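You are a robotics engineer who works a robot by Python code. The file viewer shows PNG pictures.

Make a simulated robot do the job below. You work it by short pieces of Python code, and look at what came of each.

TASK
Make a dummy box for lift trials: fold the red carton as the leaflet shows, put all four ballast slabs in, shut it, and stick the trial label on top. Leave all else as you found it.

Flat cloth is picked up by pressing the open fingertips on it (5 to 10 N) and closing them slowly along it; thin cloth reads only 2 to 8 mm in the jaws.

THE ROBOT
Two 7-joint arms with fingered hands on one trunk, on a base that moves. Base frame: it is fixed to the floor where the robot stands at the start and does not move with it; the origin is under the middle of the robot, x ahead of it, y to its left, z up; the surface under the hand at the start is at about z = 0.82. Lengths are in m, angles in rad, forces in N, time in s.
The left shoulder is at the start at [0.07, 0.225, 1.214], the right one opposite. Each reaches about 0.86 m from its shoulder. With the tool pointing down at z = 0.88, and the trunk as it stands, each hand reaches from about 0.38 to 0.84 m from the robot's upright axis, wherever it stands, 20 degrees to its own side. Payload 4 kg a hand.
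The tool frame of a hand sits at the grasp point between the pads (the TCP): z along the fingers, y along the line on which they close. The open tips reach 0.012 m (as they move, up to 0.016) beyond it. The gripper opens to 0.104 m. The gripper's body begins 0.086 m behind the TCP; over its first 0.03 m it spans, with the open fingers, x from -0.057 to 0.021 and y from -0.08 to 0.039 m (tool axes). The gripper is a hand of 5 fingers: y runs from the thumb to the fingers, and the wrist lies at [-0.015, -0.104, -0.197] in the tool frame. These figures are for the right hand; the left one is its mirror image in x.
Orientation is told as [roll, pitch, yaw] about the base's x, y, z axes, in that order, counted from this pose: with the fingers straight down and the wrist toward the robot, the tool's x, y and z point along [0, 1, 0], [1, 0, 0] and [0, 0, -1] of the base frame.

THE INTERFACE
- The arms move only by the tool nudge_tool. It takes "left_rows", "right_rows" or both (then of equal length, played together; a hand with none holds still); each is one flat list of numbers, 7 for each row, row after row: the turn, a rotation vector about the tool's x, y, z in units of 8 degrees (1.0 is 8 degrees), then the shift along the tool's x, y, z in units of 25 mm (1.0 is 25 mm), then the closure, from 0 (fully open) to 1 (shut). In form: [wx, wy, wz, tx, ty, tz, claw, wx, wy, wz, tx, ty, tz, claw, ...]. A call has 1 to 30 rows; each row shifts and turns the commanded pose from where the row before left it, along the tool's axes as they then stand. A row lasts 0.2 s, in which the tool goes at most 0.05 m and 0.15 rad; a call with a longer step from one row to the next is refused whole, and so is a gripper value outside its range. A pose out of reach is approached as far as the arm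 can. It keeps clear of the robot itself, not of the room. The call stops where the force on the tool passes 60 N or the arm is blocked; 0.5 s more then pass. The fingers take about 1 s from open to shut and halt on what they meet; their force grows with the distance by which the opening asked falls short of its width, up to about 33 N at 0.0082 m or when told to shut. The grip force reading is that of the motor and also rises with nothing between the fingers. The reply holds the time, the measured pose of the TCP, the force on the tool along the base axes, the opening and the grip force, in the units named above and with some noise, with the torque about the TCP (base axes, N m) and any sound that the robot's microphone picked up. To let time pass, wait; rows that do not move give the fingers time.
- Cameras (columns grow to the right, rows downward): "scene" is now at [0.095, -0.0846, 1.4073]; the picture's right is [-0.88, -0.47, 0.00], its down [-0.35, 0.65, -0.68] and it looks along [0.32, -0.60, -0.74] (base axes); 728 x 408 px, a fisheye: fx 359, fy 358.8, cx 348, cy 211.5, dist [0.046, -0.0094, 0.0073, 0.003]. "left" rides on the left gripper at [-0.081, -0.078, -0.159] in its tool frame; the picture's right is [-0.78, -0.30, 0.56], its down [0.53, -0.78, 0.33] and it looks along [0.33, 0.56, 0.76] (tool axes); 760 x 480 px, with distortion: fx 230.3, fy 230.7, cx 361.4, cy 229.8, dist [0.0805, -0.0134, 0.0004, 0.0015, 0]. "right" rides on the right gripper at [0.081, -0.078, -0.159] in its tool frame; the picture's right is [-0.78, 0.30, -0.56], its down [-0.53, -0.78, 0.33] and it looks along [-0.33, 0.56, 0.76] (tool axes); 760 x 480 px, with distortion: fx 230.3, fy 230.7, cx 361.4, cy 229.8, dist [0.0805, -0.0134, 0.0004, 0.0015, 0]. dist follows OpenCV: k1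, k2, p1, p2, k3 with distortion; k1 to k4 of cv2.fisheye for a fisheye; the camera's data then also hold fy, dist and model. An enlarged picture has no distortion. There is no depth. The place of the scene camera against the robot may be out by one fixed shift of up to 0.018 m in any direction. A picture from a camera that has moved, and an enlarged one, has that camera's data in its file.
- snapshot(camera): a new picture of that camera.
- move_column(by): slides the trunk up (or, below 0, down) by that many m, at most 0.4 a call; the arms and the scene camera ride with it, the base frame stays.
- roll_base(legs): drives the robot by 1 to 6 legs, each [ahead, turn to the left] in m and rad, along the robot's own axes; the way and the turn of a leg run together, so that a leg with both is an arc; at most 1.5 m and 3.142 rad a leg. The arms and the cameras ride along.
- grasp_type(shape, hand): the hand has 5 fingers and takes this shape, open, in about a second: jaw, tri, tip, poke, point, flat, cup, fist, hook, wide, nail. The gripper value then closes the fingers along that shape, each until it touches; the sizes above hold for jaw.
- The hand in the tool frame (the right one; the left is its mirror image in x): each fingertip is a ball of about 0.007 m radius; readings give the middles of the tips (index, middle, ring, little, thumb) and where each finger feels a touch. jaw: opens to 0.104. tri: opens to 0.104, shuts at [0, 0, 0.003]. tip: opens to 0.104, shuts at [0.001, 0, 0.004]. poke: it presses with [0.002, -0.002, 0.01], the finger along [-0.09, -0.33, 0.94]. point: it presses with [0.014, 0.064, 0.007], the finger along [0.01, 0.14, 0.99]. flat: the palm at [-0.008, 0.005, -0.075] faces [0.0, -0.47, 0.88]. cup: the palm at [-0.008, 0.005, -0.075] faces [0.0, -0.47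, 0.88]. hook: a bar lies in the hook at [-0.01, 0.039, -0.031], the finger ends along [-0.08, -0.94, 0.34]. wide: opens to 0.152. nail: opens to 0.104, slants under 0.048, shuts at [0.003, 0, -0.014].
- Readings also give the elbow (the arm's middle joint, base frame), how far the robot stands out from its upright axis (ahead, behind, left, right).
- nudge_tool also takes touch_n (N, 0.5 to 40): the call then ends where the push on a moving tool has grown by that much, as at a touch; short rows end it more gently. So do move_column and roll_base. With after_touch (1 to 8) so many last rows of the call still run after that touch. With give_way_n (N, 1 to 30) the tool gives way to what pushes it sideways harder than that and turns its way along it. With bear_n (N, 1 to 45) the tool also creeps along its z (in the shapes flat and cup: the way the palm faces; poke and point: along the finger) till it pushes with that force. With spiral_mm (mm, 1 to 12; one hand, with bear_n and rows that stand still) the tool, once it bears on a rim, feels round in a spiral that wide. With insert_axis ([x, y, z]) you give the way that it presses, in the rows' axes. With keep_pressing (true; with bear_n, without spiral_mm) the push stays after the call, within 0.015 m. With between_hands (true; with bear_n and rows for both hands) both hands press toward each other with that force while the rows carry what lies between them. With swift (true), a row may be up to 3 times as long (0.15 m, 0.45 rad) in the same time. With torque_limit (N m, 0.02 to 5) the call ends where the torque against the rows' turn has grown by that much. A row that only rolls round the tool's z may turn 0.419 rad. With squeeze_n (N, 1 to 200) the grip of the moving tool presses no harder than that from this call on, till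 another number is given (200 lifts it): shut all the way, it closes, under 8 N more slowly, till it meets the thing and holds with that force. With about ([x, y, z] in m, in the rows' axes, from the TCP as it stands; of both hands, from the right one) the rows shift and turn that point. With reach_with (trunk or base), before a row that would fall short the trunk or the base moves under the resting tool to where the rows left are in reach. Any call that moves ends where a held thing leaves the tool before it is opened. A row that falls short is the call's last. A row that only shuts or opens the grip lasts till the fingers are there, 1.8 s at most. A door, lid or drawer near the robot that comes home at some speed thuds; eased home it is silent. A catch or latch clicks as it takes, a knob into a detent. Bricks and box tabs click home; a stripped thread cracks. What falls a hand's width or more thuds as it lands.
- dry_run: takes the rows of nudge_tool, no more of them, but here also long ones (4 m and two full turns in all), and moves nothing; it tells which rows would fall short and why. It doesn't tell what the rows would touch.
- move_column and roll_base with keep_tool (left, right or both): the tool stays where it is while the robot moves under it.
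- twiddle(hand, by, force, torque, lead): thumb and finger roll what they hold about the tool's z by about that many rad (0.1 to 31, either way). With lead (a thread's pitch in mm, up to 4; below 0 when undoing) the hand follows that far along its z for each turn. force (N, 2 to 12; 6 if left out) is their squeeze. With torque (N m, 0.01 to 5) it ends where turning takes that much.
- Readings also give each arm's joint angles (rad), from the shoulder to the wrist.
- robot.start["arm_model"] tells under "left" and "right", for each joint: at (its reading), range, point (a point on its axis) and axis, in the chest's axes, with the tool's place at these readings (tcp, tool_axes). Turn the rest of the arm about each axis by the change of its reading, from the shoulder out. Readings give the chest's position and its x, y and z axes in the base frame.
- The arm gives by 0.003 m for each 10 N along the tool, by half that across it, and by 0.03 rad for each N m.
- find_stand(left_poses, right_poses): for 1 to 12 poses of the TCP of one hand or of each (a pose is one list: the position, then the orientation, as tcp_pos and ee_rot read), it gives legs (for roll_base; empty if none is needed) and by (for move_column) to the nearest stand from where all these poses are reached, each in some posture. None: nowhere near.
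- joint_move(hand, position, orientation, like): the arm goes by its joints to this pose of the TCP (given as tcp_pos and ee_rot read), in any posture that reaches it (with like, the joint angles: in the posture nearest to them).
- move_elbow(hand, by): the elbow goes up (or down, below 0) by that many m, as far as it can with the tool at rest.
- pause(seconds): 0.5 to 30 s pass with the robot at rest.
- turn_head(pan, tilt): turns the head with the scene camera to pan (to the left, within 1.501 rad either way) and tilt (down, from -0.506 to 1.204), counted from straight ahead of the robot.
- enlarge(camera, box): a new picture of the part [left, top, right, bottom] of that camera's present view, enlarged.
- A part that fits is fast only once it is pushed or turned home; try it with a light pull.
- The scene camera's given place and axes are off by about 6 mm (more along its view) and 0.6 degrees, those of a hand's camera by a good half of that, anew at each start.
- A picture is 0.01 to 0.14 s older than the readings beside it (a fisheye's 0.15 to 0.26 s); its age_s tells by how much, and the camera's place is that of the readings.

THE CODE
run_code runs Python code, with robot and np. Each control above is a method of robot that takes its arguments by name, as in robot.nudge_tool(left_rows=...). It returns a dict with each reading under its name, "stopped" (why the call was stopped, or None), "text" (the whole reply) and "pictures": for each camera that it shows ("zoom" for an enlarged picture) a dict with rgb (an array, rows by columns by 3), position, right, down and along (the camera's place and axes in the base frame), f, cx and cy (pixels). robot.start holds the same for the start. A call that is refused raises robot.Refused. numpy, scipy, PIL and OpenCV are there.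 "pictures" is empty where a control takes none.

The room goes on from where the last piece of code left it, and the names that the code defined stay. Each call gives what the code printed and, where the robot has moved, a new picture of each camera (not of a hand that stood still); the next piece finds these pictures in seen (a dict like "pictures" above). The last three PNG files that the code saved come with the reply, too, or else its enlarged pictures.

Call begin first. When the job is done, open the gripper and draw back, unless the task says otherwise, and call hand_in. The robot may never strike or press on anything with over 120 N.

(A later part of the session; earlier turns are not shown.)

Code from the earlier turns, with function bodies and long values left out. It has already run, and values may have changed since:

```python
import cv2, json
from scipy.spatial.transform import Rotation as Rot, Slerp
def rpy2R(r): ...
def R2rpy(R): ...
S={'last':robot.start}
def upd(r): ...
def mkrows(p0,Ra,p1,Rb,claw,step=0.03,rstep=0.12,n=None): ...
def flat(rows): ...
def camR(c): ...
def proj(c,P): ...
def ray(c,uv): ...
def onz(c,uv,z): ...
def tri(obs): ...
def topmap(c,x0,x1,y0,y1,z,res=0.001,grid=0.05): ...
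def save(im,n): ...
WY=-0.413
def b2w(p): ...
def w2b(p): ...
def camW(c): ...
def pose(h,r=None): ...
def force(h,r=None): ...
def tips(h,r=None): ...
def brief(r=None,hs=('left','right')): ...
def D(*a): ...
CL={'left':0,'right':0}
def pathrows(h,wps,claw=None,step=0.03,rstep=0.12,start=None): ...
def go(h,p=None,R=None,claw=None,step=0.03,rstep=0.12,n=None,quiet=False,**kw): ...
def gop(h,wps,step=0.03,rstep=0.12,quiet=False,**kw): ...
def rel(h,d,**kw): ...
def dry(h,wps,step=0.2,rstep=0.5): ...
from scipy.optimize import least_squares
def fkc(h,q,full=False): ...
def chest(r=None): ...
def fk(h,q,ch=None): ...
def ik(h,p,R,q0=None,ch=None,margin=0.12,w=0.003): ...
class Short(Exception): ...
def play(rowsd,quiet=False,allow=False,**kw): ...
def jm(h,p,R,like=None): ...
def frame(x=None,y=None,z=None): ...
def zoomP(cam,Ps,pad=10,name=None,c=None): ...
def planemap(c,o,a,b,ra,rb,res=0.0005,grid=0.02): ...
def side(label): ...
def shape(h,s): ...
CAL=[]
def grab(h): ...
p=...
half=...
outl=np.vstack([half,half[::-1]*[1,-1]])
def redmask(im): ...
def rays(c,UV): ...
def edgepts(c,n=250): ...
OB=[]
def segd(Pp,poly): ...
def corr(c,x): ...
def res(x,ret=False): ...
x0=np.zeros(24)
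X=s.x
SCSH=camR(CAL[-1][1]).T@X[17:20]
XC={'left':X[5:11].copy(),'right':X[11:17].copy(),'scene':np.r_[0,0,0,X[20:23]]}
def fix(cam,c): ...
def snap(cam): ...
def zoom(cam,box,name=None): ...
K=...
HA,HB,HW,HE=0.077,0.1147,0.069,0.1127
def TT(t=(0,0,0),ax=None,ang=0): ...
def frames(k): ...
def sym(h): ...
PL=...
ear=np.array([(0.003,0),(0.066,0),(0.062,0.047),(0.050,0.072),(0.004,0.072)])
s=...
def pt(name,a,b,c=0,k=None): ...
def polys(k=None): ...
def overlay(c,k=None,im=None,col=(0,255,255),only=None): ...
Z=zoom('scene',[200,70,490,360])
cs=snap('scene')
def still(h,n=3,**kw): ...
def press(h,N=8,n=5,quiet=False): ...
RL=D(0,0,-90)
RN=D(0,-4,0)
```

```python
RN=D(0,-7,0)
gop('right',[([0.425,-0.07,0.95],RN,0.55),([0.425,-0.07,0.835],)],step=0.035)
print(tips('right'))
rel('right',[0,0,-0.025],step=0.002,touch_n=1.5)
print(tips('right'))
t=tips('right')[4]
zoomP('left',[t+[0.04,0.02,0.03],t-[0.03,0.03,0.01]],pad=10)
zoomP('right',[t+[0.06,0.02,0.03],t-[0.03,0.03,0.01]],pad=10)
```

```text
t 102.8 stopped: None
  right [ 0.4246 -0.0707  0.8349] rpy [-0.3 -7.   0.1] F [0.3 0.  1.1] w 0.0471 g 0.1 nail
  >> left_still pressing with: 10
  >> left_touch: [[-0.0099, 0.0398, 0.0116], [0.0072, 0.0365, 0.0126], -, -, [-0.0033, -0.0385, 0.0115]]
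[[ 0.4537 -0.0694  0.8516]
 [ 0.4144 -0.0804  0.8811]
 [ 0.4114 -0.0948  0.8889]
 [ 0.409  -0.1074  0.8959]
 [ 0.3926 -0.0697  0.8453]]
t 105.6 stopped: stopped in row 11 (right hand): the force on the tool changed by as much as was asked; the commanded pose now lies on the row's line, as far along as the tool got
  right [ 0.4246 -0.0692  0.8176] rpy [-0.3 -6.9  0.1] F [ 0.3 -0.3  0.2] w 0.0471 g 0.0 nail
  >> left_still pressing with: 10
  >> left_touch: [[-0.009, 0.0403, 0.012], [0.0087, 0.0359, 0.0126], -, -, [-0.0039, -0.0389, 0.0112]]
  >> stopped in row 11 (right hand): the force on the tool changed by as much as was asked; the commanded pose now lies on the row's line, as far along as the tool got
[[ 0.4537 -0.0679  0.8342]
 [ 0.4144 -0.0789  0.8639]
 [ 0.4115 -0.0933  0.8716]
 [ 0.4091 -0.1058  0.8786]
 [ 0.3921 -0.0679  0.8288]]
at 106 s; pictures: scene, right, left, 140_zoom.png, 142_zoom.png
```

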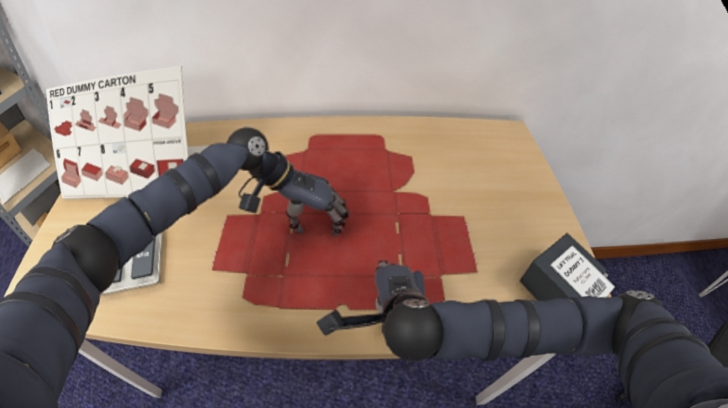

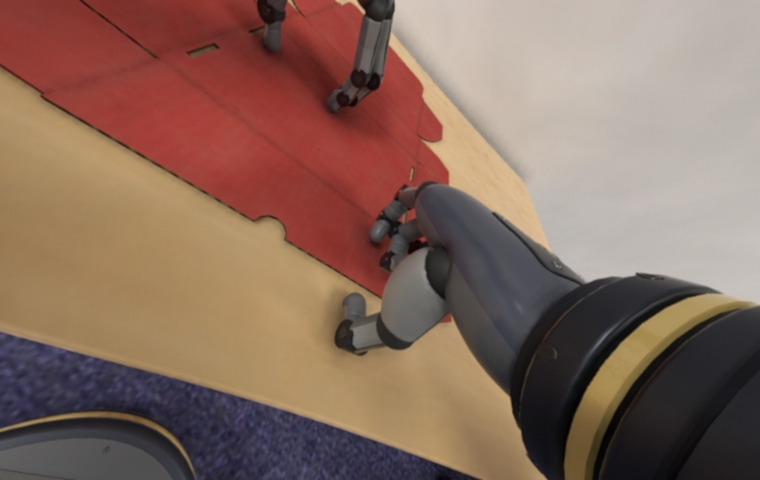

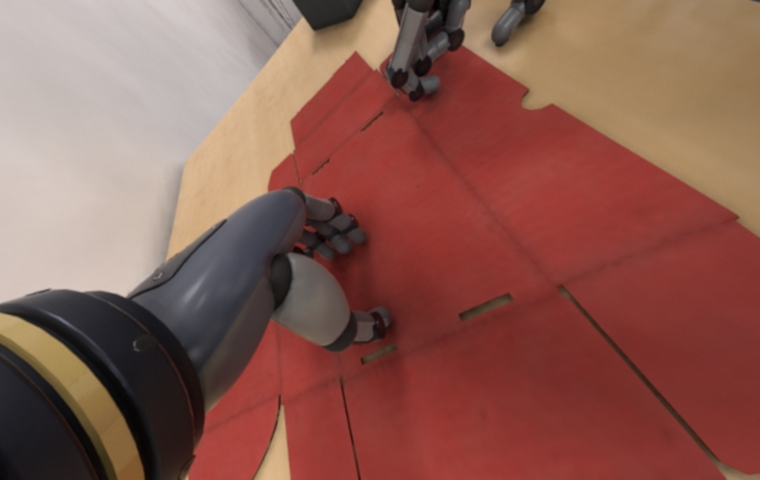

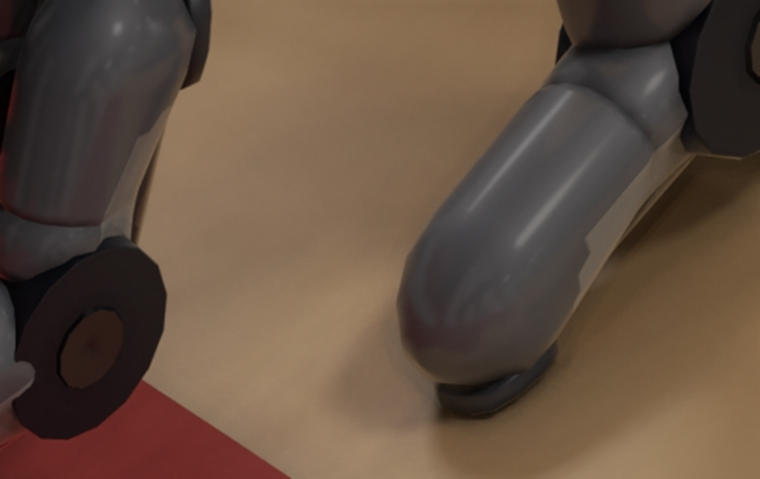

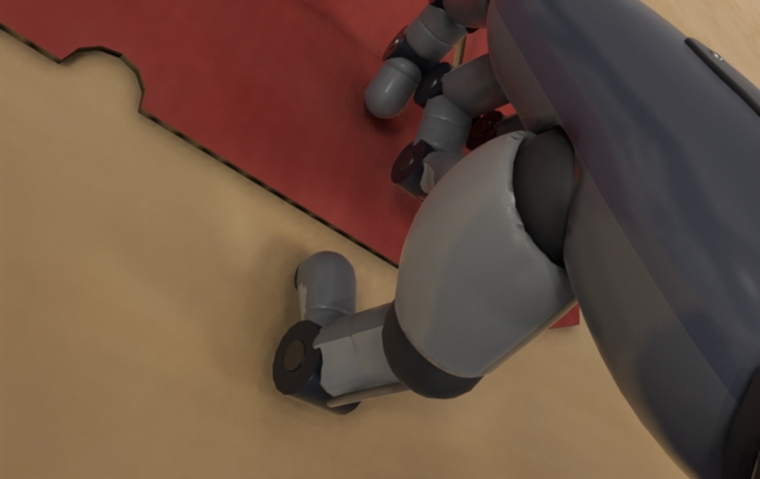

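```python
def slide(h,d,n,N=3,quiet=True,**kw):
    p,R=pose(h);dl=R.T@np.array(d,float)/n/0.025
    return play({h:[[0,0,0]+list(dl)+[CL[h]] for _ in range(n)]},quiet=quiet,bear_n=N,**kw)
still('right',3,bear_n=3)
for i in range(6):
    r=slide('right',[0.004,0,0],2);print(tips('right')[4],force('right').round(1),force('left').round(1),r.get('right_touch'))
t=tips('right')[4]
zoomP('left',[t+[0.04,0.04,0.03],t-[0.03,0.06,0.01]],pad=15)
zoomP('right',[t+[0.06,0.02,0.03],t-[0.03,0.03,0.01]],pad=10)
```

```text
t 106.5 stopped: None
  right [ 0.4246 -0.0705  0.8179] rpy [-0.3 -6.9  0.1] F [ 0.3 -0.3  3. ] w 0.0469 g 0.1 nail
  >> left_mean force: [-0.92, -1.53, 9.01]
  >> left_still pressing with: 10
  >> left_touch: [[-0.01, 0.0403, 0.0105], [0.0076, 0.036, 0.0122], -, -, [-0.0039, -0.0393, 0.0113]]
  >> right_mean force: [-0.1, 0.01, 2.55]
  >> right_touch: [-, -, -, -, [-0.0029, -0.0336, -0.0071]]
[ 0.3958 -0.0681  0.8266] [-0.1  0.5  1.6] [-0.9 -0.8  9.4] [None, None, None, None, [-0.0032, -0.0339, -0.0066]]
[ 0.3998 -0.0669  0.8276] [-0.6 -0.5  1.8] [-1.3 -0.9  9.7] [None, None, None, None, [-0.0023, -0.0334, -0.0067]]
[ 0.4034 -0.0671  0.8272] [-0.9  0.7  2.1] [ 0.2 -0.5  9.9] [None, None, None, None, [-0.0031, -0.0346, -0.0063]]
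[ 0.4053 -0.0687  0.826 ] [-4.2  0.1  2.9] [ 1.  -0.9 11. ] [None, None, None, None, [-0.0019, -0.03, -0.0068]]
[ 0.4093 -0.069   0.827 ] [-4.  -0.6  2.5] [1.3 0.1 9.1] [None, None, None, None, [-0.0018, -0.0285, -0.0068]]
[ 0.4137 -0.0708  0.8269] [-4.4 -1.1  1.6] [ 1.5 -0.1  9.2] [None, None, None, None, [-0.0018, -0.0258, -0.0064]]
at 111 s; pictures: scene, right, 152_zoom.png, 154_zoom.png
```

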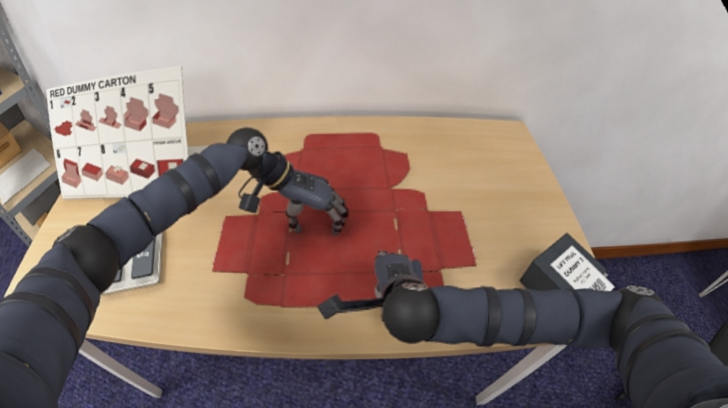

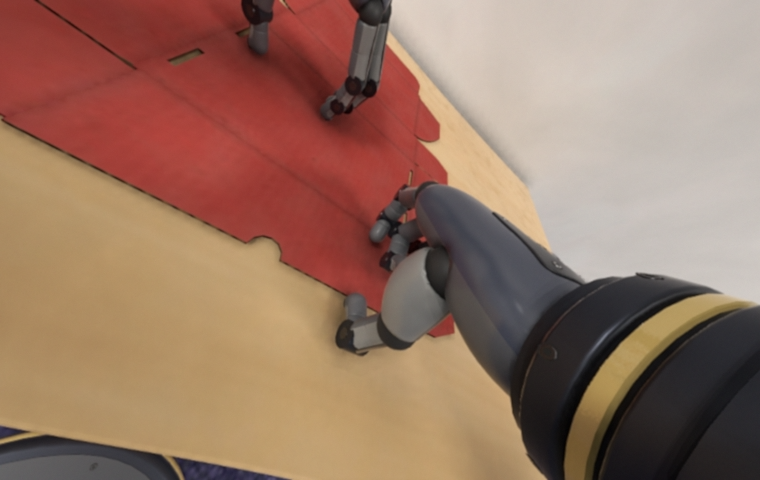

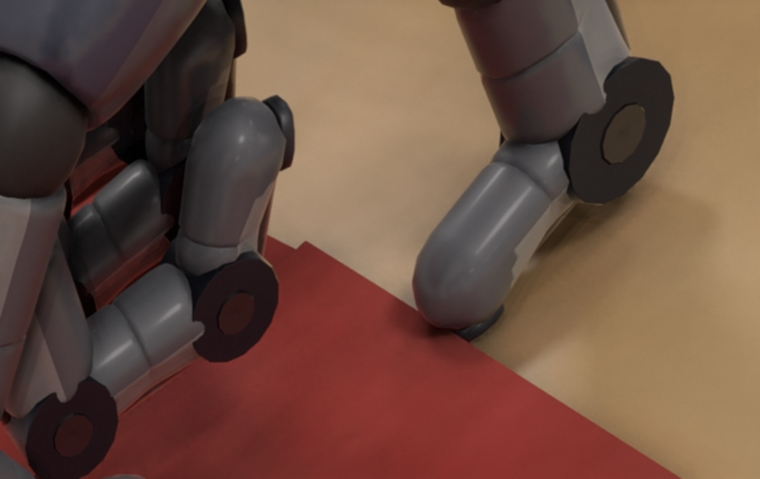

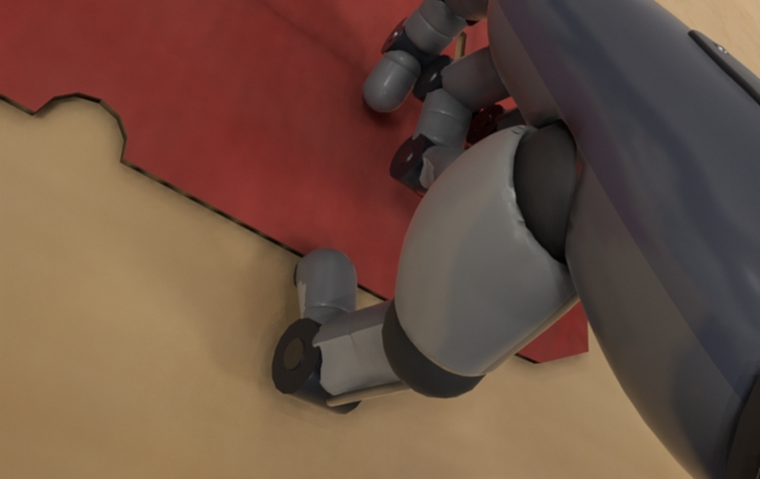

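```python
p0,R=pose('right')
for a in (5,10,15):
    ar=np.radians(a)
    go('right',p0+[0.069*(1-np.cos(ar))+0.0005,0,0.069*np.sin(ar)],R,step=0.002,quiet=True);print(a,tips('right')[4],force('right').round(1),S['last'].get('right_touch'))
t=tips('right')[4]
zoomP('left',[t+[0.04,0.04,0.03],t-[0.03,0.06,0.03]],pad=15)
zoomP('right',[t+[0.06,0.02,0.03],t-[0.03,0.03,0.03]],pad=10)
```

```text
5 [ 0.413  -0.0698  0.8321] [-4.4 -1.6 -0.7] [None, None, None, None, [-0.0022, -0.0255, -0.0056]]
10 [ 0.4175 -0.0695  0.8413] [0.2 0.4 0.1] None
15 [ 0.4166 -0.0672  0.847 ] [ 0.4 -0.2  0.3] None
at 116 s; pictures: scene, right, 160_zoom.png, 162_zoom.png
```

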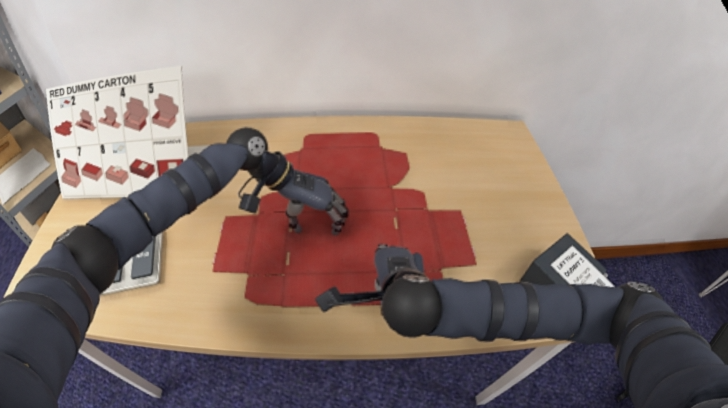

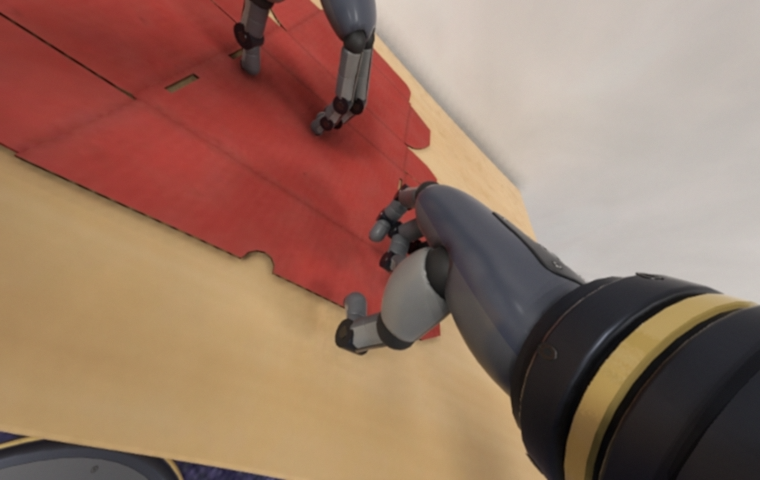

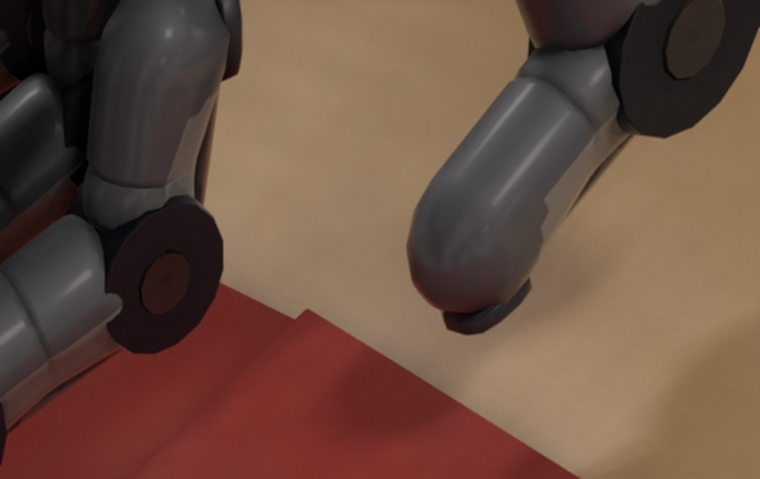

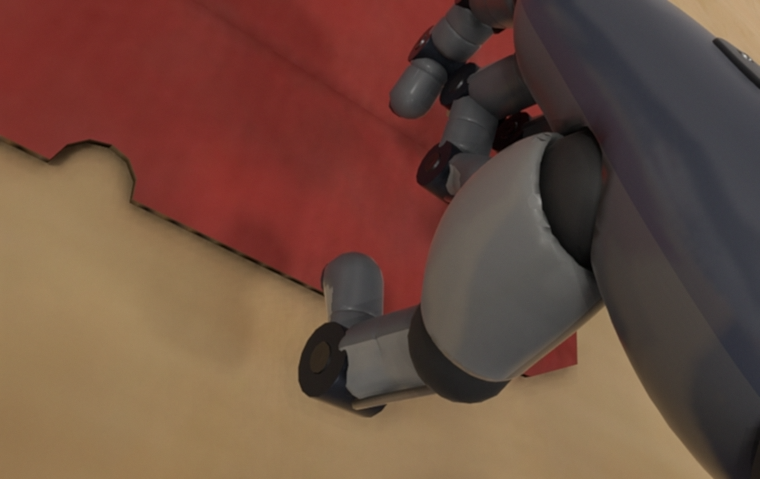

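```python
gop('right',[([0.44,-0.07,0.90],),([0.45,-0.25,1.0],D(0,0,0))],quiet=True)
go('left',pose('left')[0]+[0,0,0.04],quiet=True)
r=upd(robot.roll_base(legs=[[-0.13,0]]));brief();print(b2w(list(r['robot x, y, heading'][:2])+[0]),r['robot x, y, heading'][2]-WY)
def fitflat(c,k,keys=('x','y','th'),poly=None):
    uv=edgepts(c,400);rw=rays(c,uv);Pp=(c['position']+rw*((0.8215-c['position'][2])/rw[:,2])[:,None])[:,:2]
    def f(x):
        a=np.radians(x[2]);cc,ss=np.cos(a),np.sin(a);return (segd(Pp,(outl*0.9887)@np.array([[cc,ss],[-ss,cc]])+x[:2])+0.0005)/0.001
    s=least_squares(f,[k['x'],k['y'],k['th']],loss='soft_l1',x_scale=[0.01,0.01,1]);s=least_squares(f,s.x,loss='cauchy',x_scale=[0.01,0.01,1]);print(s.x,np.median(np.abs(s.fun)));k['x'],k['y'],k['th']=s.x
def look(cam='scene',pad=15,name='o.png',names=None,ov=True,k=None):
    Ps=np.vstack([p for n,p in polys(k).items() if names is None or n in names]);z=zoomP(cam,Ps,pad)
    save(overlay(z,k) if ov else z['rgb'],name);return z
z=look();fitflat(z,K);save(overlay(z),'o.png')
```

```text
t 120.5 stopped: None
  left [0.4518 0.0579 0.868 ] rpy [  0.1   0.1 -90.1] F [ 0.1 -0.1 -0.1] w 0.0608 g 0.1 jaw
  right [ 0.3199 -0.2508  1.0001] rpy [-0.2 -0.2 -0. ] F [-0.2  0.5  0.1] w 0.0462 g 0.2 nail
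[-0.1277 -0.0029  0.    ] 0.0050000000000000044
[0.565  0.0043 2.0221] 0.6575651184103415
at 120 s; pictures: scene, right, left, o.png
```

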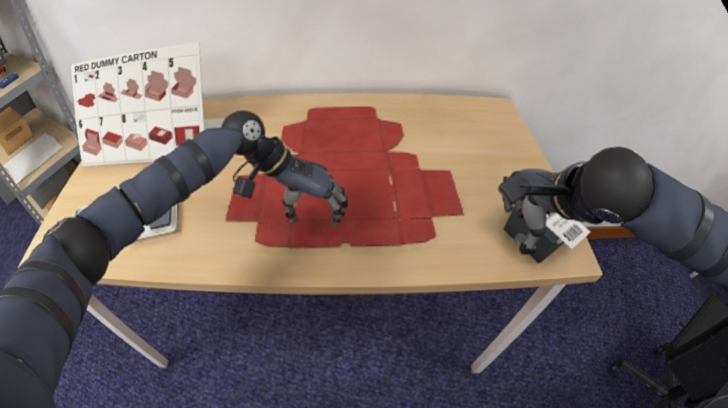

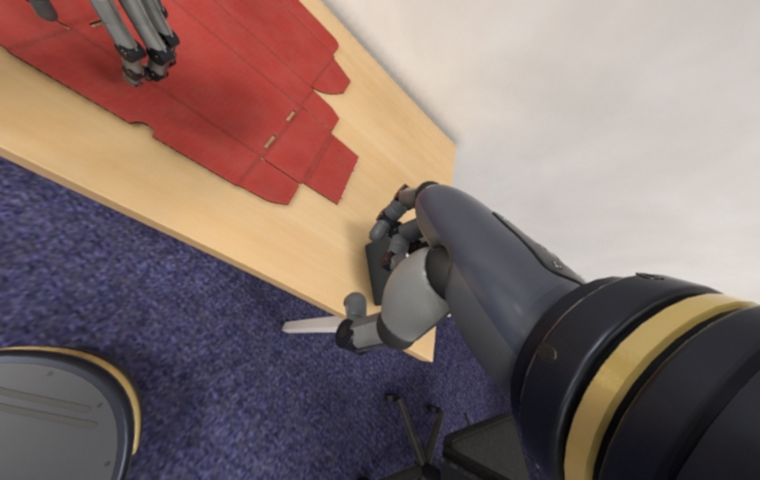

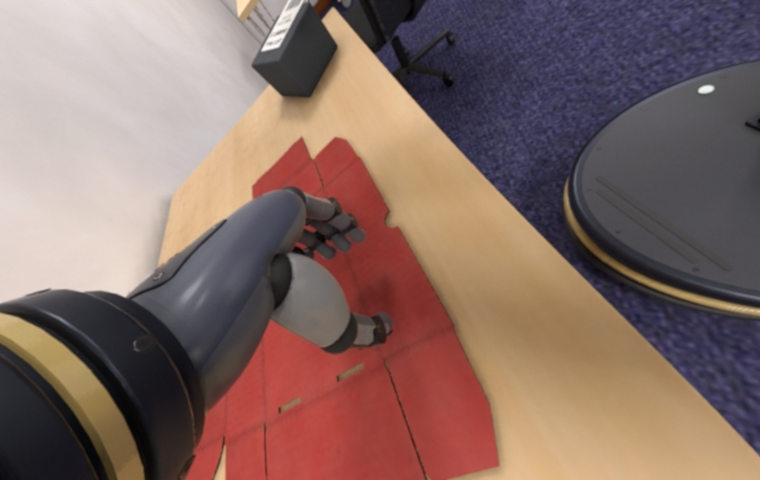

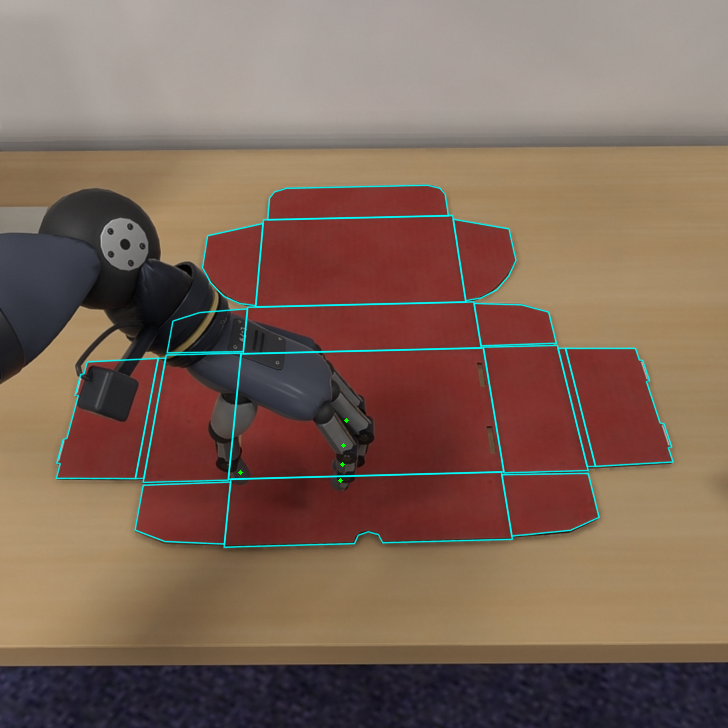

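```python
def touchdown(h,d=0.03,n=2,v=(0,0,-1)):
    r=rel(h,np.array(v,float)*d,step=0.002,touch_n=n,quiet=True);print('touch',h,pose(h)[0],bool(r['stopped']));return r
gop('left',[([0.595,0.004,0.87],D(0,0,-88),0.0),([0.595,0.004,0.842],)],quiet=True)
touchdown('left');still('left',3,bear_n=6,quiet=True)
p,R=pose('left')
go('left',p+[-0.145,0,0],D(0,0,-90),step=0.008,bear_n=6)
K['x']-=0.145;K['th']=0
z=look();fitflat(z,K);save(overlay(z),'o.png')
```

```text
t 122.2 stopped: None
  left [0.5452 0.0214 0.8678] rpy [  0.1  -0.1 -88.9] F [ 0.1  0.3 -0.5] w 0.103 g 0.1 jaw
  >> left hand out of reach, approached as far as the arm can: row 5 (row 5: the arm is stretched; short by 0.025 m and 0.0 rad)
Traceback (most recent call last):
  File "code26", line 4, in <module>
    gop('left',[([0.595,0.004,0.87],D(0,0,-88),0.0),([0.595,0.004,0.842],)],quiet=True)
    ~~~^^^^^^^^^^^^^^^^^^^^^^^^^^^^^^^^^^^^^^^^^^^^^^^^^^^^^^^^^^^^^^^^^^^^^^^^^^^^^^^^
  File "code10", line 25, in gop
    return play({h:pathrows(h,wps,None,step,rstep)},quiet,**kw)
  File "code13", line 13, in play
    if bad and not allow: raise Short()
                          ^^^^^^^^^^^^^
Short
at 122 s; pictures: scene, left
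```

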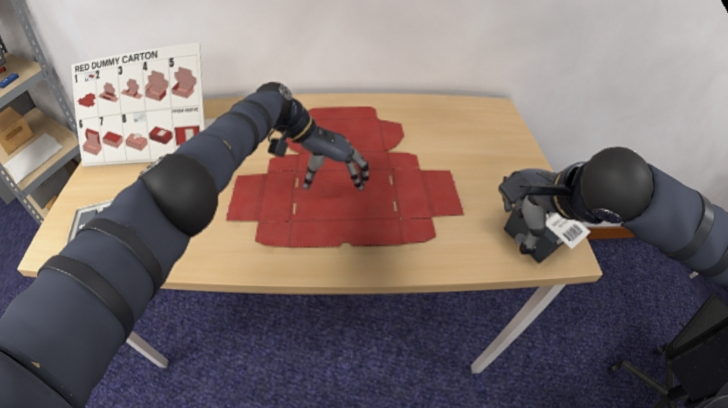

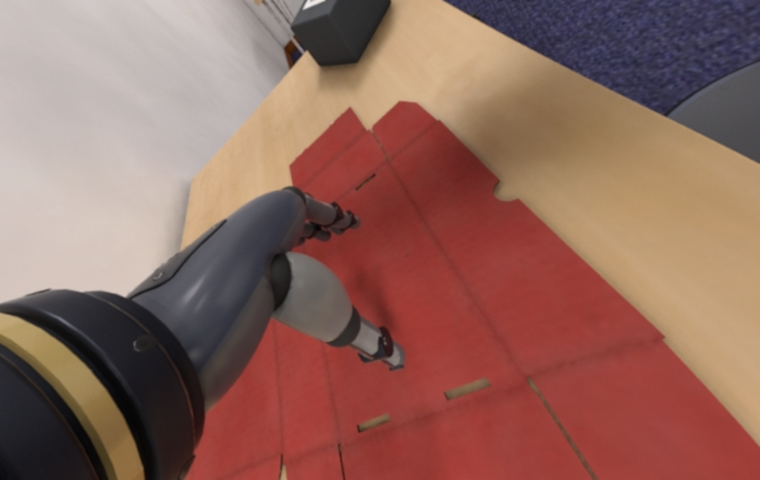

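```python
gop('left',[([0.54,0.004,0.87],D(0,0,-58),0.0),([0.54,0.004,0.842],)],quiet=True)
touchdown('left');still('left',3,bear_n=6,quiet=True)
p,R=pose('left')
go('left',p+[-0.145,0,0],D(0,0,-60),step=0.008,bear_n=6)
K['x']-=0.145;K['th']=0
z=look();fitflat(z,K);save(overlay(z),'o.png')
```

```text
touch left [0.539  0.005  0.8344] True
t 130.7 stopped: None
  left [0.3966 0.0049 0.8348] rpy [  0.2  -0.5 -59.7] F [2.9 0.8 6.4] w 0.0966 g 0.0 jaw
  >> left_touch: [-, [0.0088, 0.0621, 0.0113], -, -, -]
[0.564  0.0048 1.9419] 0.39617945211028516
at 131 s; pictures: scene, left, o.png
```

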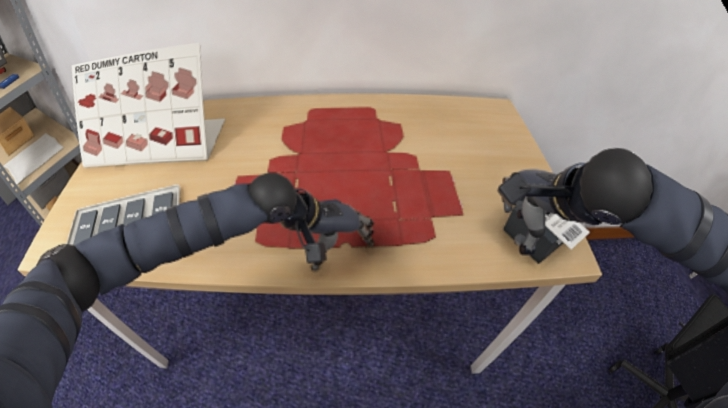

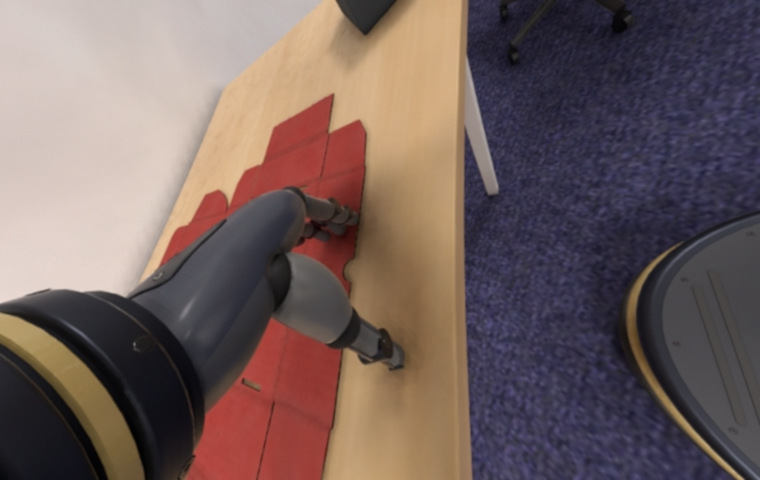

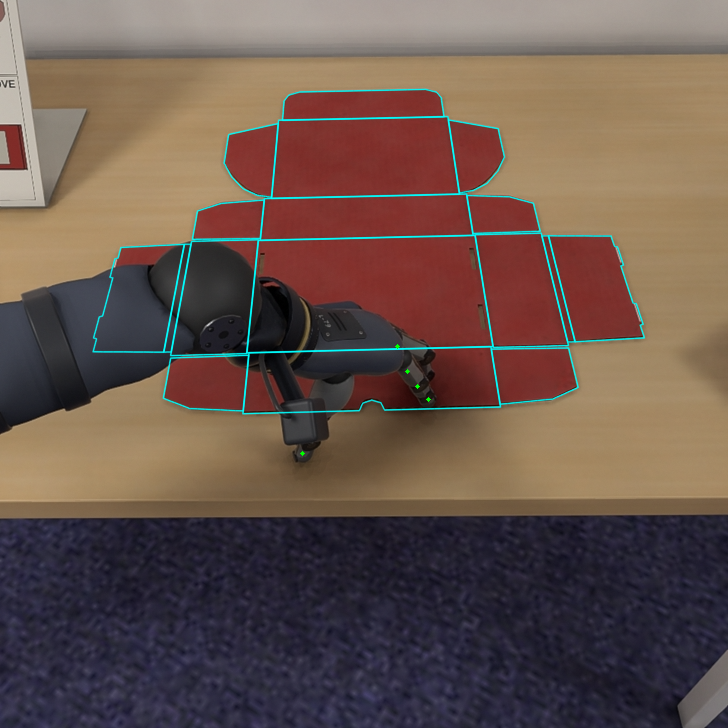

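```python
rel('left',[0,0,0.06],quiet=True)
shape('left','flat');print(S['last']['left_fingertips'])
def at(P,R,off): return np.array(P,float)-R@np.array(off,float)
def YP(yaw,pitch=0,roll=0): return D(roll,pitch,yaw)
Rf=YP(-20,-18);mid=[0.0115,0.1009,-0.0134]
wps=[(at([0.56,0.004,0.89],Rf,mid),Rf),(at([0.56,0.004,0.84],Rf,mid),)]
dry('left',wps)
gop('left',wps);print(tips('left'))
touchdown('left');r=still('left',3,bear_n=6)
p,R=pose('left')
go('left',p+[-0.03,0,0],step=0.005,bear_n=6)
z=look();fitflat(z,K);save(overlay(z),'o.png')
```

```text
[[-0.0108, 0.0901, -0.018], [0.0099, 0.1035, -0.0156], [0.0315, 0.0949, -0.0205], [0.0551, 0.0726, -0.0334], [-0.0461, 0.0535, -0.0443]]
every row is in reach
left fingertips at the last pose, as now bent (base frame): [[0.608, -0.171, 0.841], [0.632, -0.164, 0.843], [0.641, -0.143, 0.847], [0.638, -0.109, 0.85], [0.552, -0.166, 0.855]]
t 136.9 stopped: None
  left [0.4715 0.025  0.7944] rpy [  0.1 -18.  -20.2] F [-1.1  0.2 -0.4] w 0.0 g 0.0 flat
[[ 0.5453 -0.0134  0.843 ]
 [ 0.5647  0.002   0.8449]
 [ 0.5624  0.0256  0.8475]
 [ 0.5468  0.0562  0.8522]
 [ 0.4952 -0.0261  0.8568]]
touch left [0.4698 0.0264 0.777 ] True
t 140.8 stopped: None
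  left [0.4704 0.025  0.7746] rpy [  0.3 -18.9 -20.2] F [1.4 0.1 3.5] w 0.0001 g 0.0 flat
  >> left_mean force: [-0.01, 0.19, 2.21]
  >> left_touch: [[-0.0126, 0.0945, -0.0198], [0.0106, 0.1061, -0.0163], [0.032, 0.0962, -0.0193], -, -]
  >> right_mean force: [-0.11, 0.22, 0.25]
t 142.5 stopped: None
  left [0.4422 0.0253 0.7738] rpy [  0.2 -19.1 -20.1] F [ 0.9 -0.1  4.3] w 0.0958 g 0.1 flat
  >> left_touch: [[-0.0116, 0.094, -0.0188], [0.0112, 0.1053, -0.0153], [0.0316, 0.0951, -0.0181], -, -]
[0.5585 0.0047 1.9296] 0.45902501396300655
at 142 s; pictures: scene, left, o.png
```

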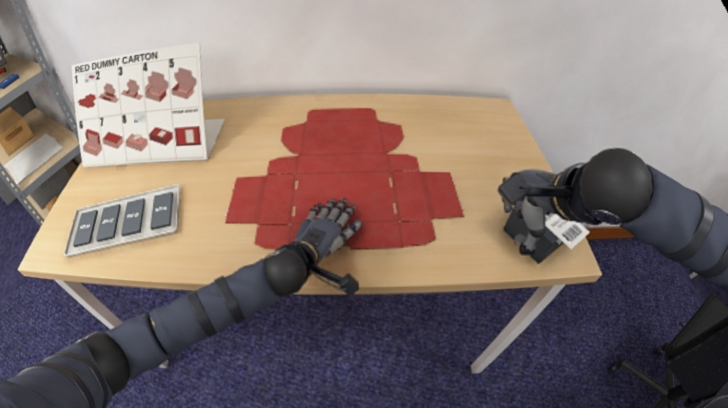

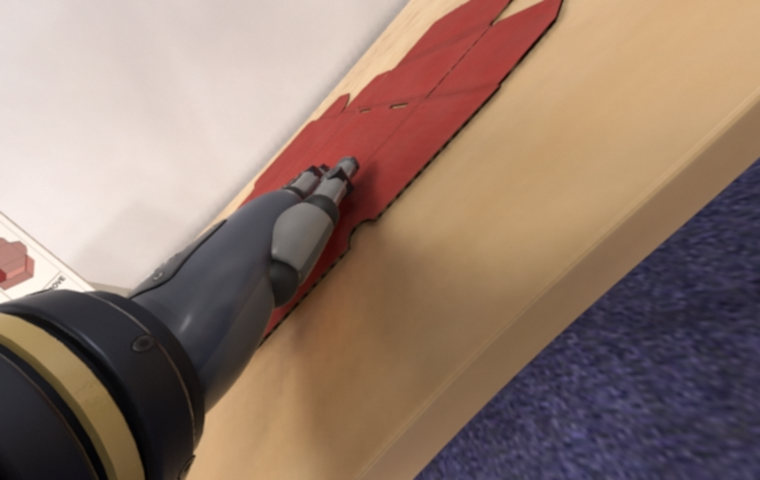

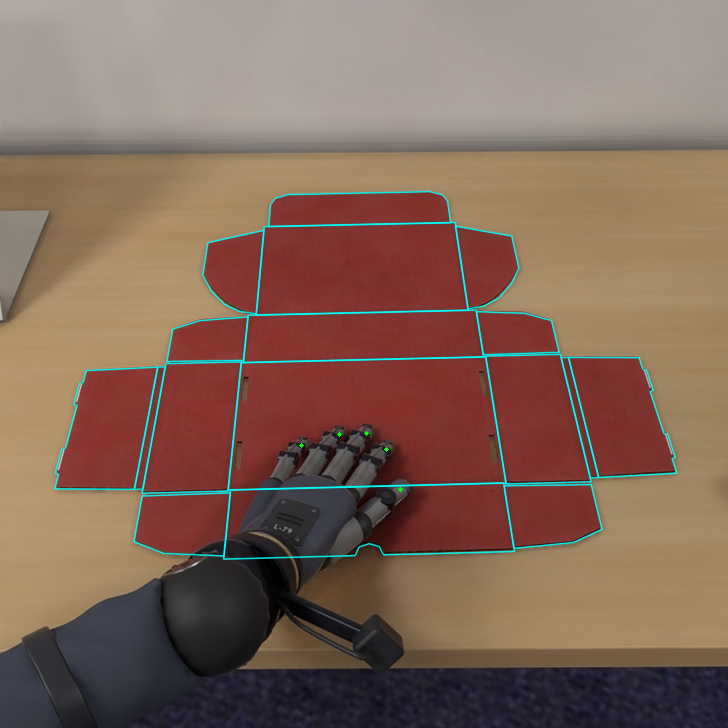

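```python
r=still('left',6,bear_n=16)
p,R=pose('left')
go('left',p+[-0.025,0,0],step=0.003,bear_n=16)
z=look();fitflat(z,K);save(overlay(z),'o.png');print(tips('left'))
```

```text
t 144.2 stopped: None
  left [0.4413 0.026  0.7689] rpy [  0.3 -20.6 -20.3] F [ 2.8 -0.3 13.7] w 0.0002 g 0.1 flat
  >> left_mean force: [2.26, -0.67, 10.32]
  >> left_touch: [[-0.0132, 0.0968, -0.0214], [0.0111, 0.1059, -0.0182], [0.033, 0.0967, -0.0215], -, -]
  >> right_mean force: [0.09, 0.0, 0.04]
t 146.5 stopped: None
  left [0.4194 0.0248 0.7717] rpy [  0.2 -21.  -19.9] F [ 4.7  0.1 15.5] w 0.0959 g 0.1 flat
  >> left_touch: [[-0.0117, 0.0935, -0.019], [0.0104, 0.104, -0.0153], [0.032, 0.0958, -0.0178], -, -]
[0.5454 0.0045 2.009 ] 0.5386812360641379
[[ 0.4916 -0.0138  0.8282]
 [ 0.5094  0.0033  0.8268]
 [ 0.5085  0.0262  0.8285]
 [ 0.4916  0.0575  0.8327]
 [ 0.4402 -0.0251  0.836 ]]
at 146 s; pictures: scene, left, o.png
```

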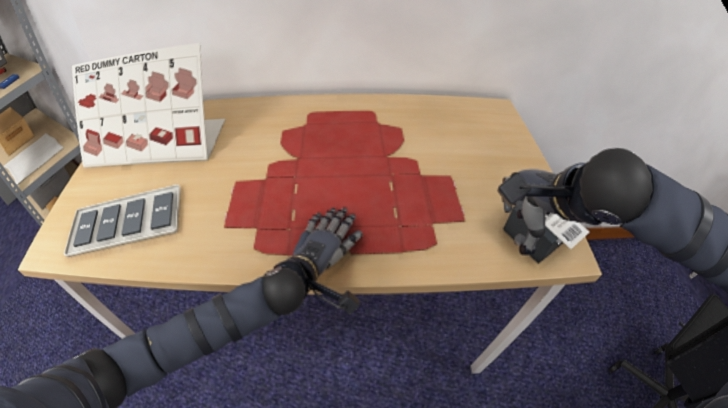

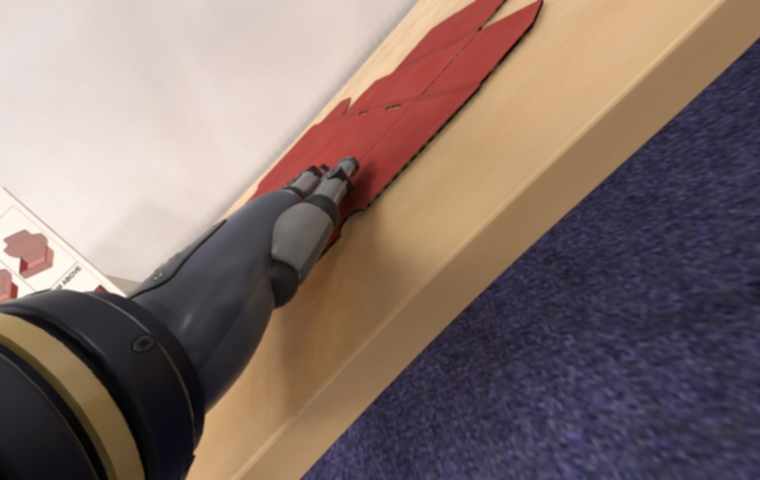

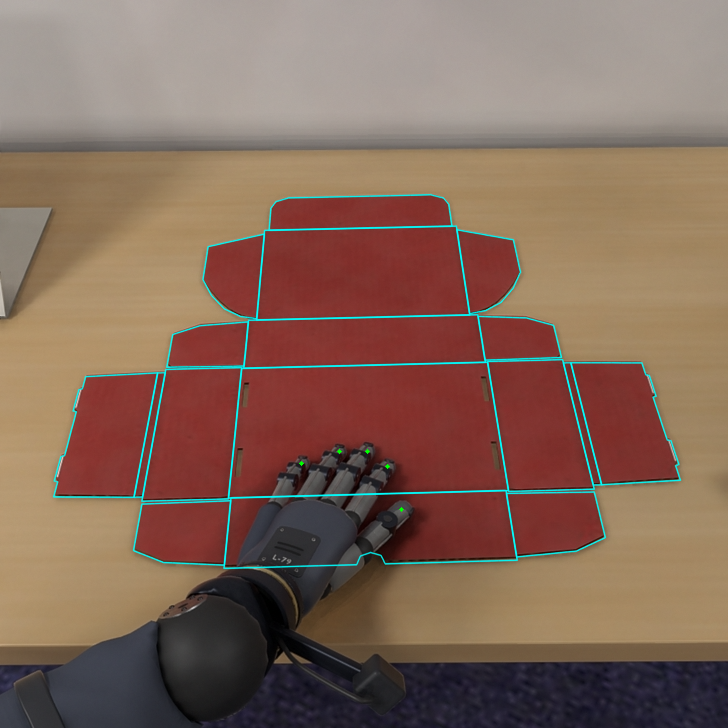

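```python
rel('left',[0,0,0.10],quiet=True)
shape('left','poke');shape('right','poke')
PK={'right':np.array([0.0003,0.0042,0.0048]),'left':np.array([-0.0003,0.0042,0.0048])}
def go2(wl,wr,step=0.03,rstep=0.12,n=None,quiet=False,**kw):
    # wl, wr: lists of waypoints (p,R,claw), same count; segments are synchronised
    st={h:pose(h) for h in('left','right')};rows={'left':[],'right':[]};cl=dict(CL)
    for a,b in zip(wl,wr):
        tg={};m=1
        for h,w in(('left',a),('right',b)):
            p1=st[h][0] if w[0] is None else np.array(w[0],float);R1=st[h][1] if len(w)<2 or w[1] is None else w[1]
            if len(w)>2 and w[2] is not None: cl[h]=w[2]
            tg[h]=(p1,R1);m=max(m,len(mkrows(*st[h],p1,R1,0,step,rstep)))
        for h in tg: rows[h]+=mkrows(*st[h],*tg[h],cl[h],n=n or m);st[h]=tg[h]
    return play(rows,quiet,**kw)
pl=pt('floor',0.090,0.228);pr=pt('floor',0.090,-0.228);print(pl,pr)
Rp=D(0,0,0)
for h,P in(('left',pl),('right',pr)): dry(h,[(P+[0,0,0.13],Rp),(P+[0,0,0.01],)])
```

```text
[0.6273 0.2355 0.821 ] [ 0.6433 -0.2203  0.821 ]
every row is in reach
left fingertips at the last pose, as now bent (base frame): [[0.784, 0.02, 0.826], [0.786, 0.031, 0.876], [0.789, 0.047, 0.884], [0.792, 0.06, 0.891], [0.78, 0.017, 0.87]]
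every row is in reach
right fingertips at the last pose, as now bent (base frame): [[0.619, -0.4, 0.829], [0.61, -0.408, 0.876], [0.6, -0.421, 0.883], [0.594, -0.433, 0.889], [0.622, -0.392, 0.872]]
at 150 s; pictures: scene, right, left
```

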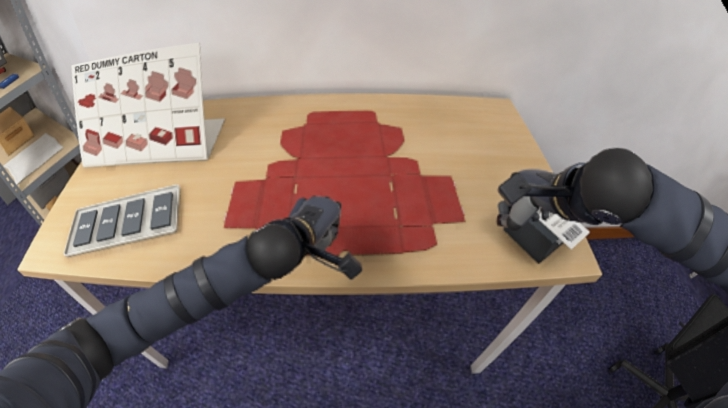

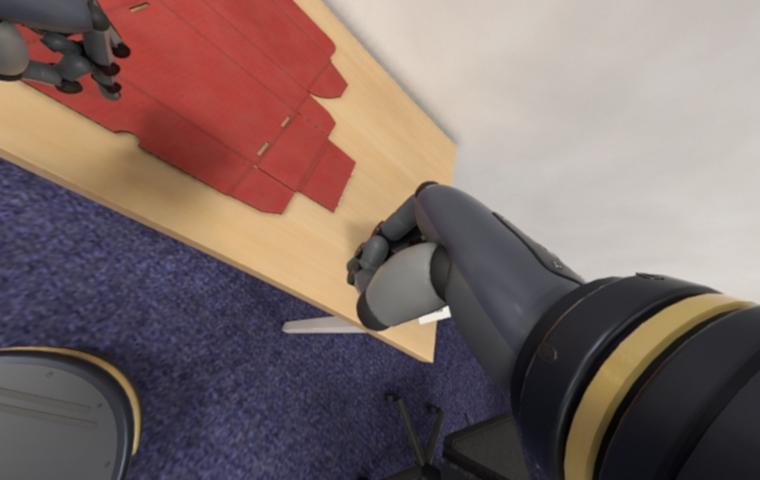

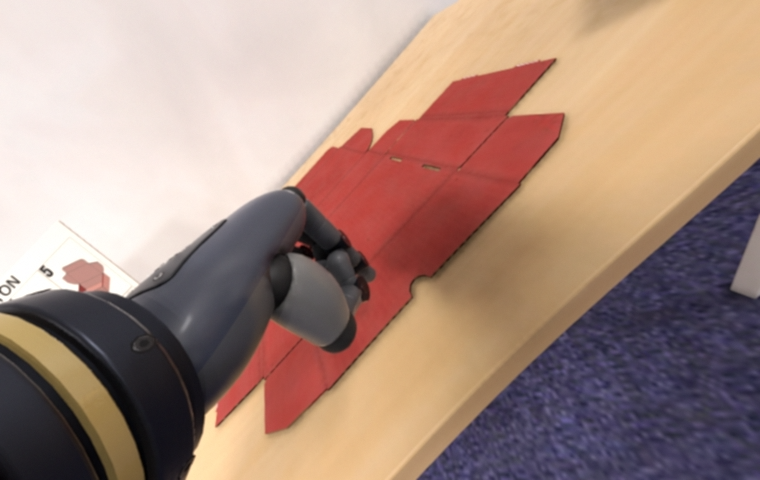

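```python
go2([(pl+[0,0,0.13],Rp),(pl+[0,0,0.022],)],[(pr+[0,0,0.13],Rp),(pr+[0,0,0.022],)])
touchdown('left');touchdown('right')
a,b=pose('left')[0],pose('right')[0]
xt=0.385+0.073+0.002
go2([([0.54,a[1],a[2]],)],[([0.54,b[1],b[2]],)],step=0.008,bear_n=2)
K['x']=0.465;K['th']=0
z=look();fitflat(z,K);save(overlay(z),'o.png')
```

```text
t 154.3 stopped: None
  left [0.6278 0.2352 0.8409] rpy [-0.1 -0.1 -0.3] F [-0.  -0.2  0.1] w 0.0002 g 0.1 poke
  right [ 0.6419 -0.2208  0.8441] rpy [-0.2 -0.1  0. ] F [-0.2  0.5  0.2] w 0.0 g 0.2 poke
touch left [0.6269 0.2352 0.8303] True
touch right [ 0.6447 -0.2196  0.8311] True
t 161.8 stopped: None
  left [0.5397 0.2346 0.832 ] rpy [-0.1 -0.1 -0.3] F [-0.5  0.6  1.1] w 0.0002 g 0.0 poke
  right [ 0.5389 -0.2205  0.8353] rpy [-0.2 -0.2 -0.1] F [ 0.3  0.3 -0.3] w 0.0 g 0.2 poke
  >> left_touch: [[-0.004, 0.0005, 0.0086], -, -, -, -]
[0.4902 0.0008 4.9753] 0.3753337290140025
at 162 s; pictures: scene, right, left, o.png
```

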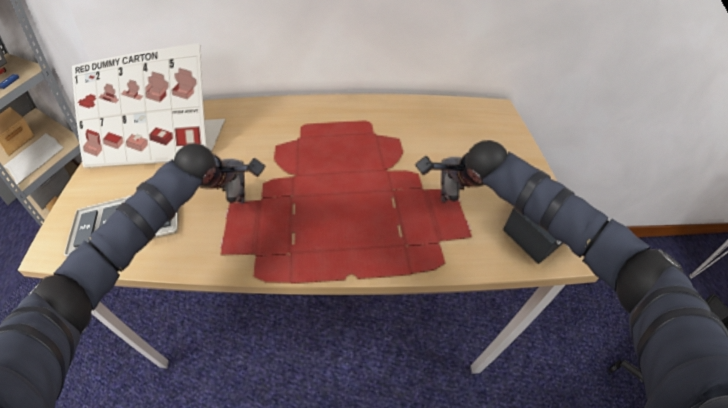

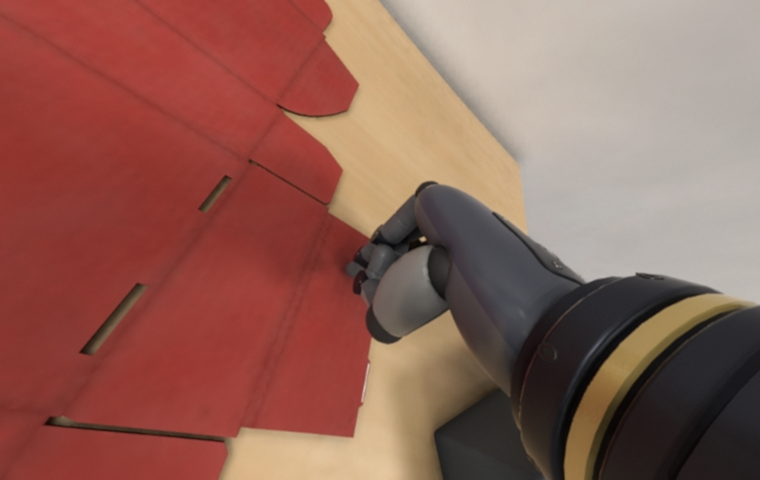

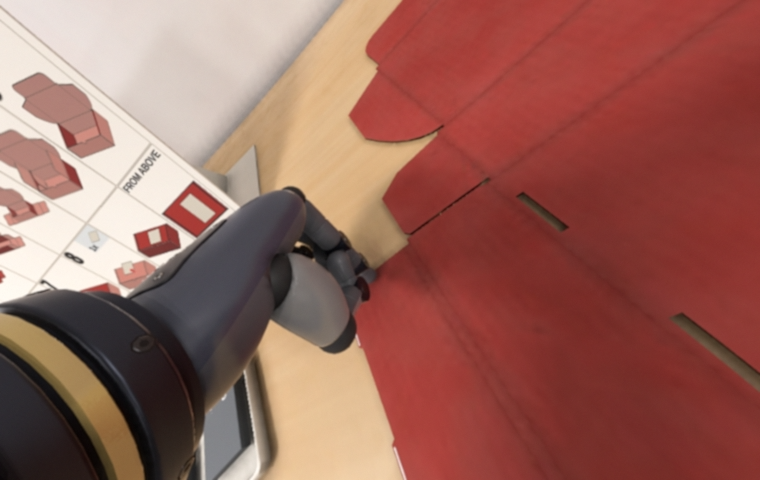

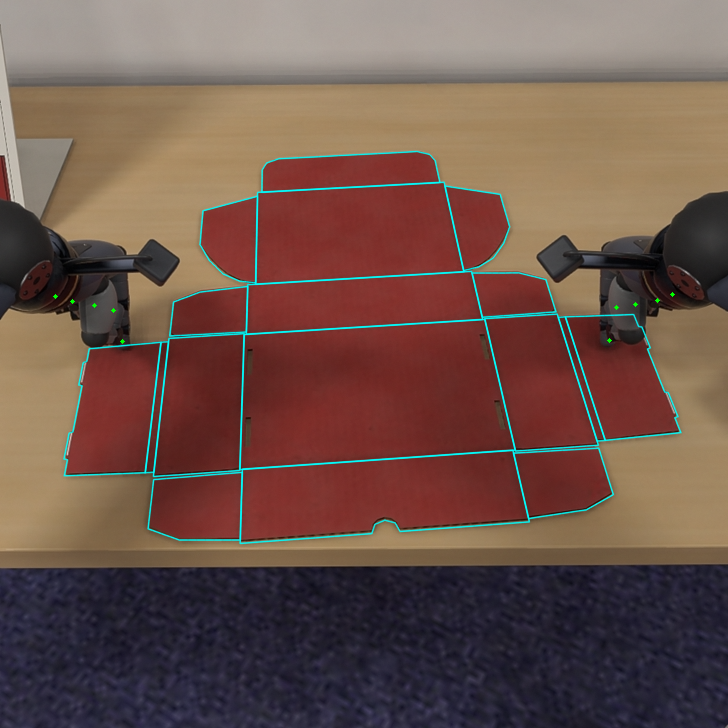

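```python
pr=pt('floor',0.088,-0.228)
gop('right',[(pose('right')[0]+[0,0,0.012],),(pr+[0,0,0.022],)],quiet=True)
touchdown('right')
still('right',3,bear_n=2.5,quiet=True);still('left',3,bear_n=2.5,quiet=True)
a,b=pose('left')[0],pose('right')[0];print(a,b)
def rel2(dl,dr,step=0.008,**kw):
    n=int(np.ceil(max(np.linalg.norm(dl),np.linalg.norm(dr))/step));rows={}
    for h,d in(('left',dl),('right',dr)): rows[h]=[[0,0,0]+list(pose(h)[1].T@np.array(d,float)/n/0.025)+[CL[h]] for _ in range(n)]
    return play(rows,**kw)
rel2([0,0,0],[a[0]-b[0],0,0],step=0.006)
rel2([-0.04,0,0],[-0.04,0,0],step=0.006)
K['x']=0.43;K['th']=0
z=look();fitflat(z,K);save(overlay(z),'o.png')
```

```text
touch right [ 0.5983 -0.2171  0.8305] True
[0.5412 0.235  0.8305] [ 0.5974 -0.2187  0.8312]
t 170.1 stopped: None
  left [0.5398 0.2354 0.8301] rpy [-0.1 -0.2 -0.3] F [0.5 0.1 1.9] w 0.0002 g 0.0 poke
  right [ 0.5426 -0.2192  0.831 ] rpy [-0.2 -0.2 -0.1] F [ 0.8 -0.9  3.1] w 0.0 g 0.0 poke
  >> left_touch: [[-0.0046, -0.0017, 0.0087], -, -, -, -]
  >> right_touch: [[0.0048, 0.0004, 0.0102], -, -, -, -]
t 171.9 stopped: None
  left [0.4993 0.2364 0.8302] rpy [-0.1 -0.1 -0.3] F [ 0.4 -0.   0.9] w 0.0002 g 0.2 poke
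  right [ 0.5014 -0.2181  0.8316] rpy [-0.1 -0.3  0.1] F [ 1.3 -0.3  3.1] w 0.0 g 0.1 poke
  >> left_touch: [[-0.0024, -0.0067, 0.0058], -, -, -, -]
  >> right_touch: [[0.0044, 0.0056, 0.0113], -, -, -, -]
[0.4276 0.0043 1.2694] 0.3480336144621873
at 172 s; pictures: scene, right, left, o.png
```

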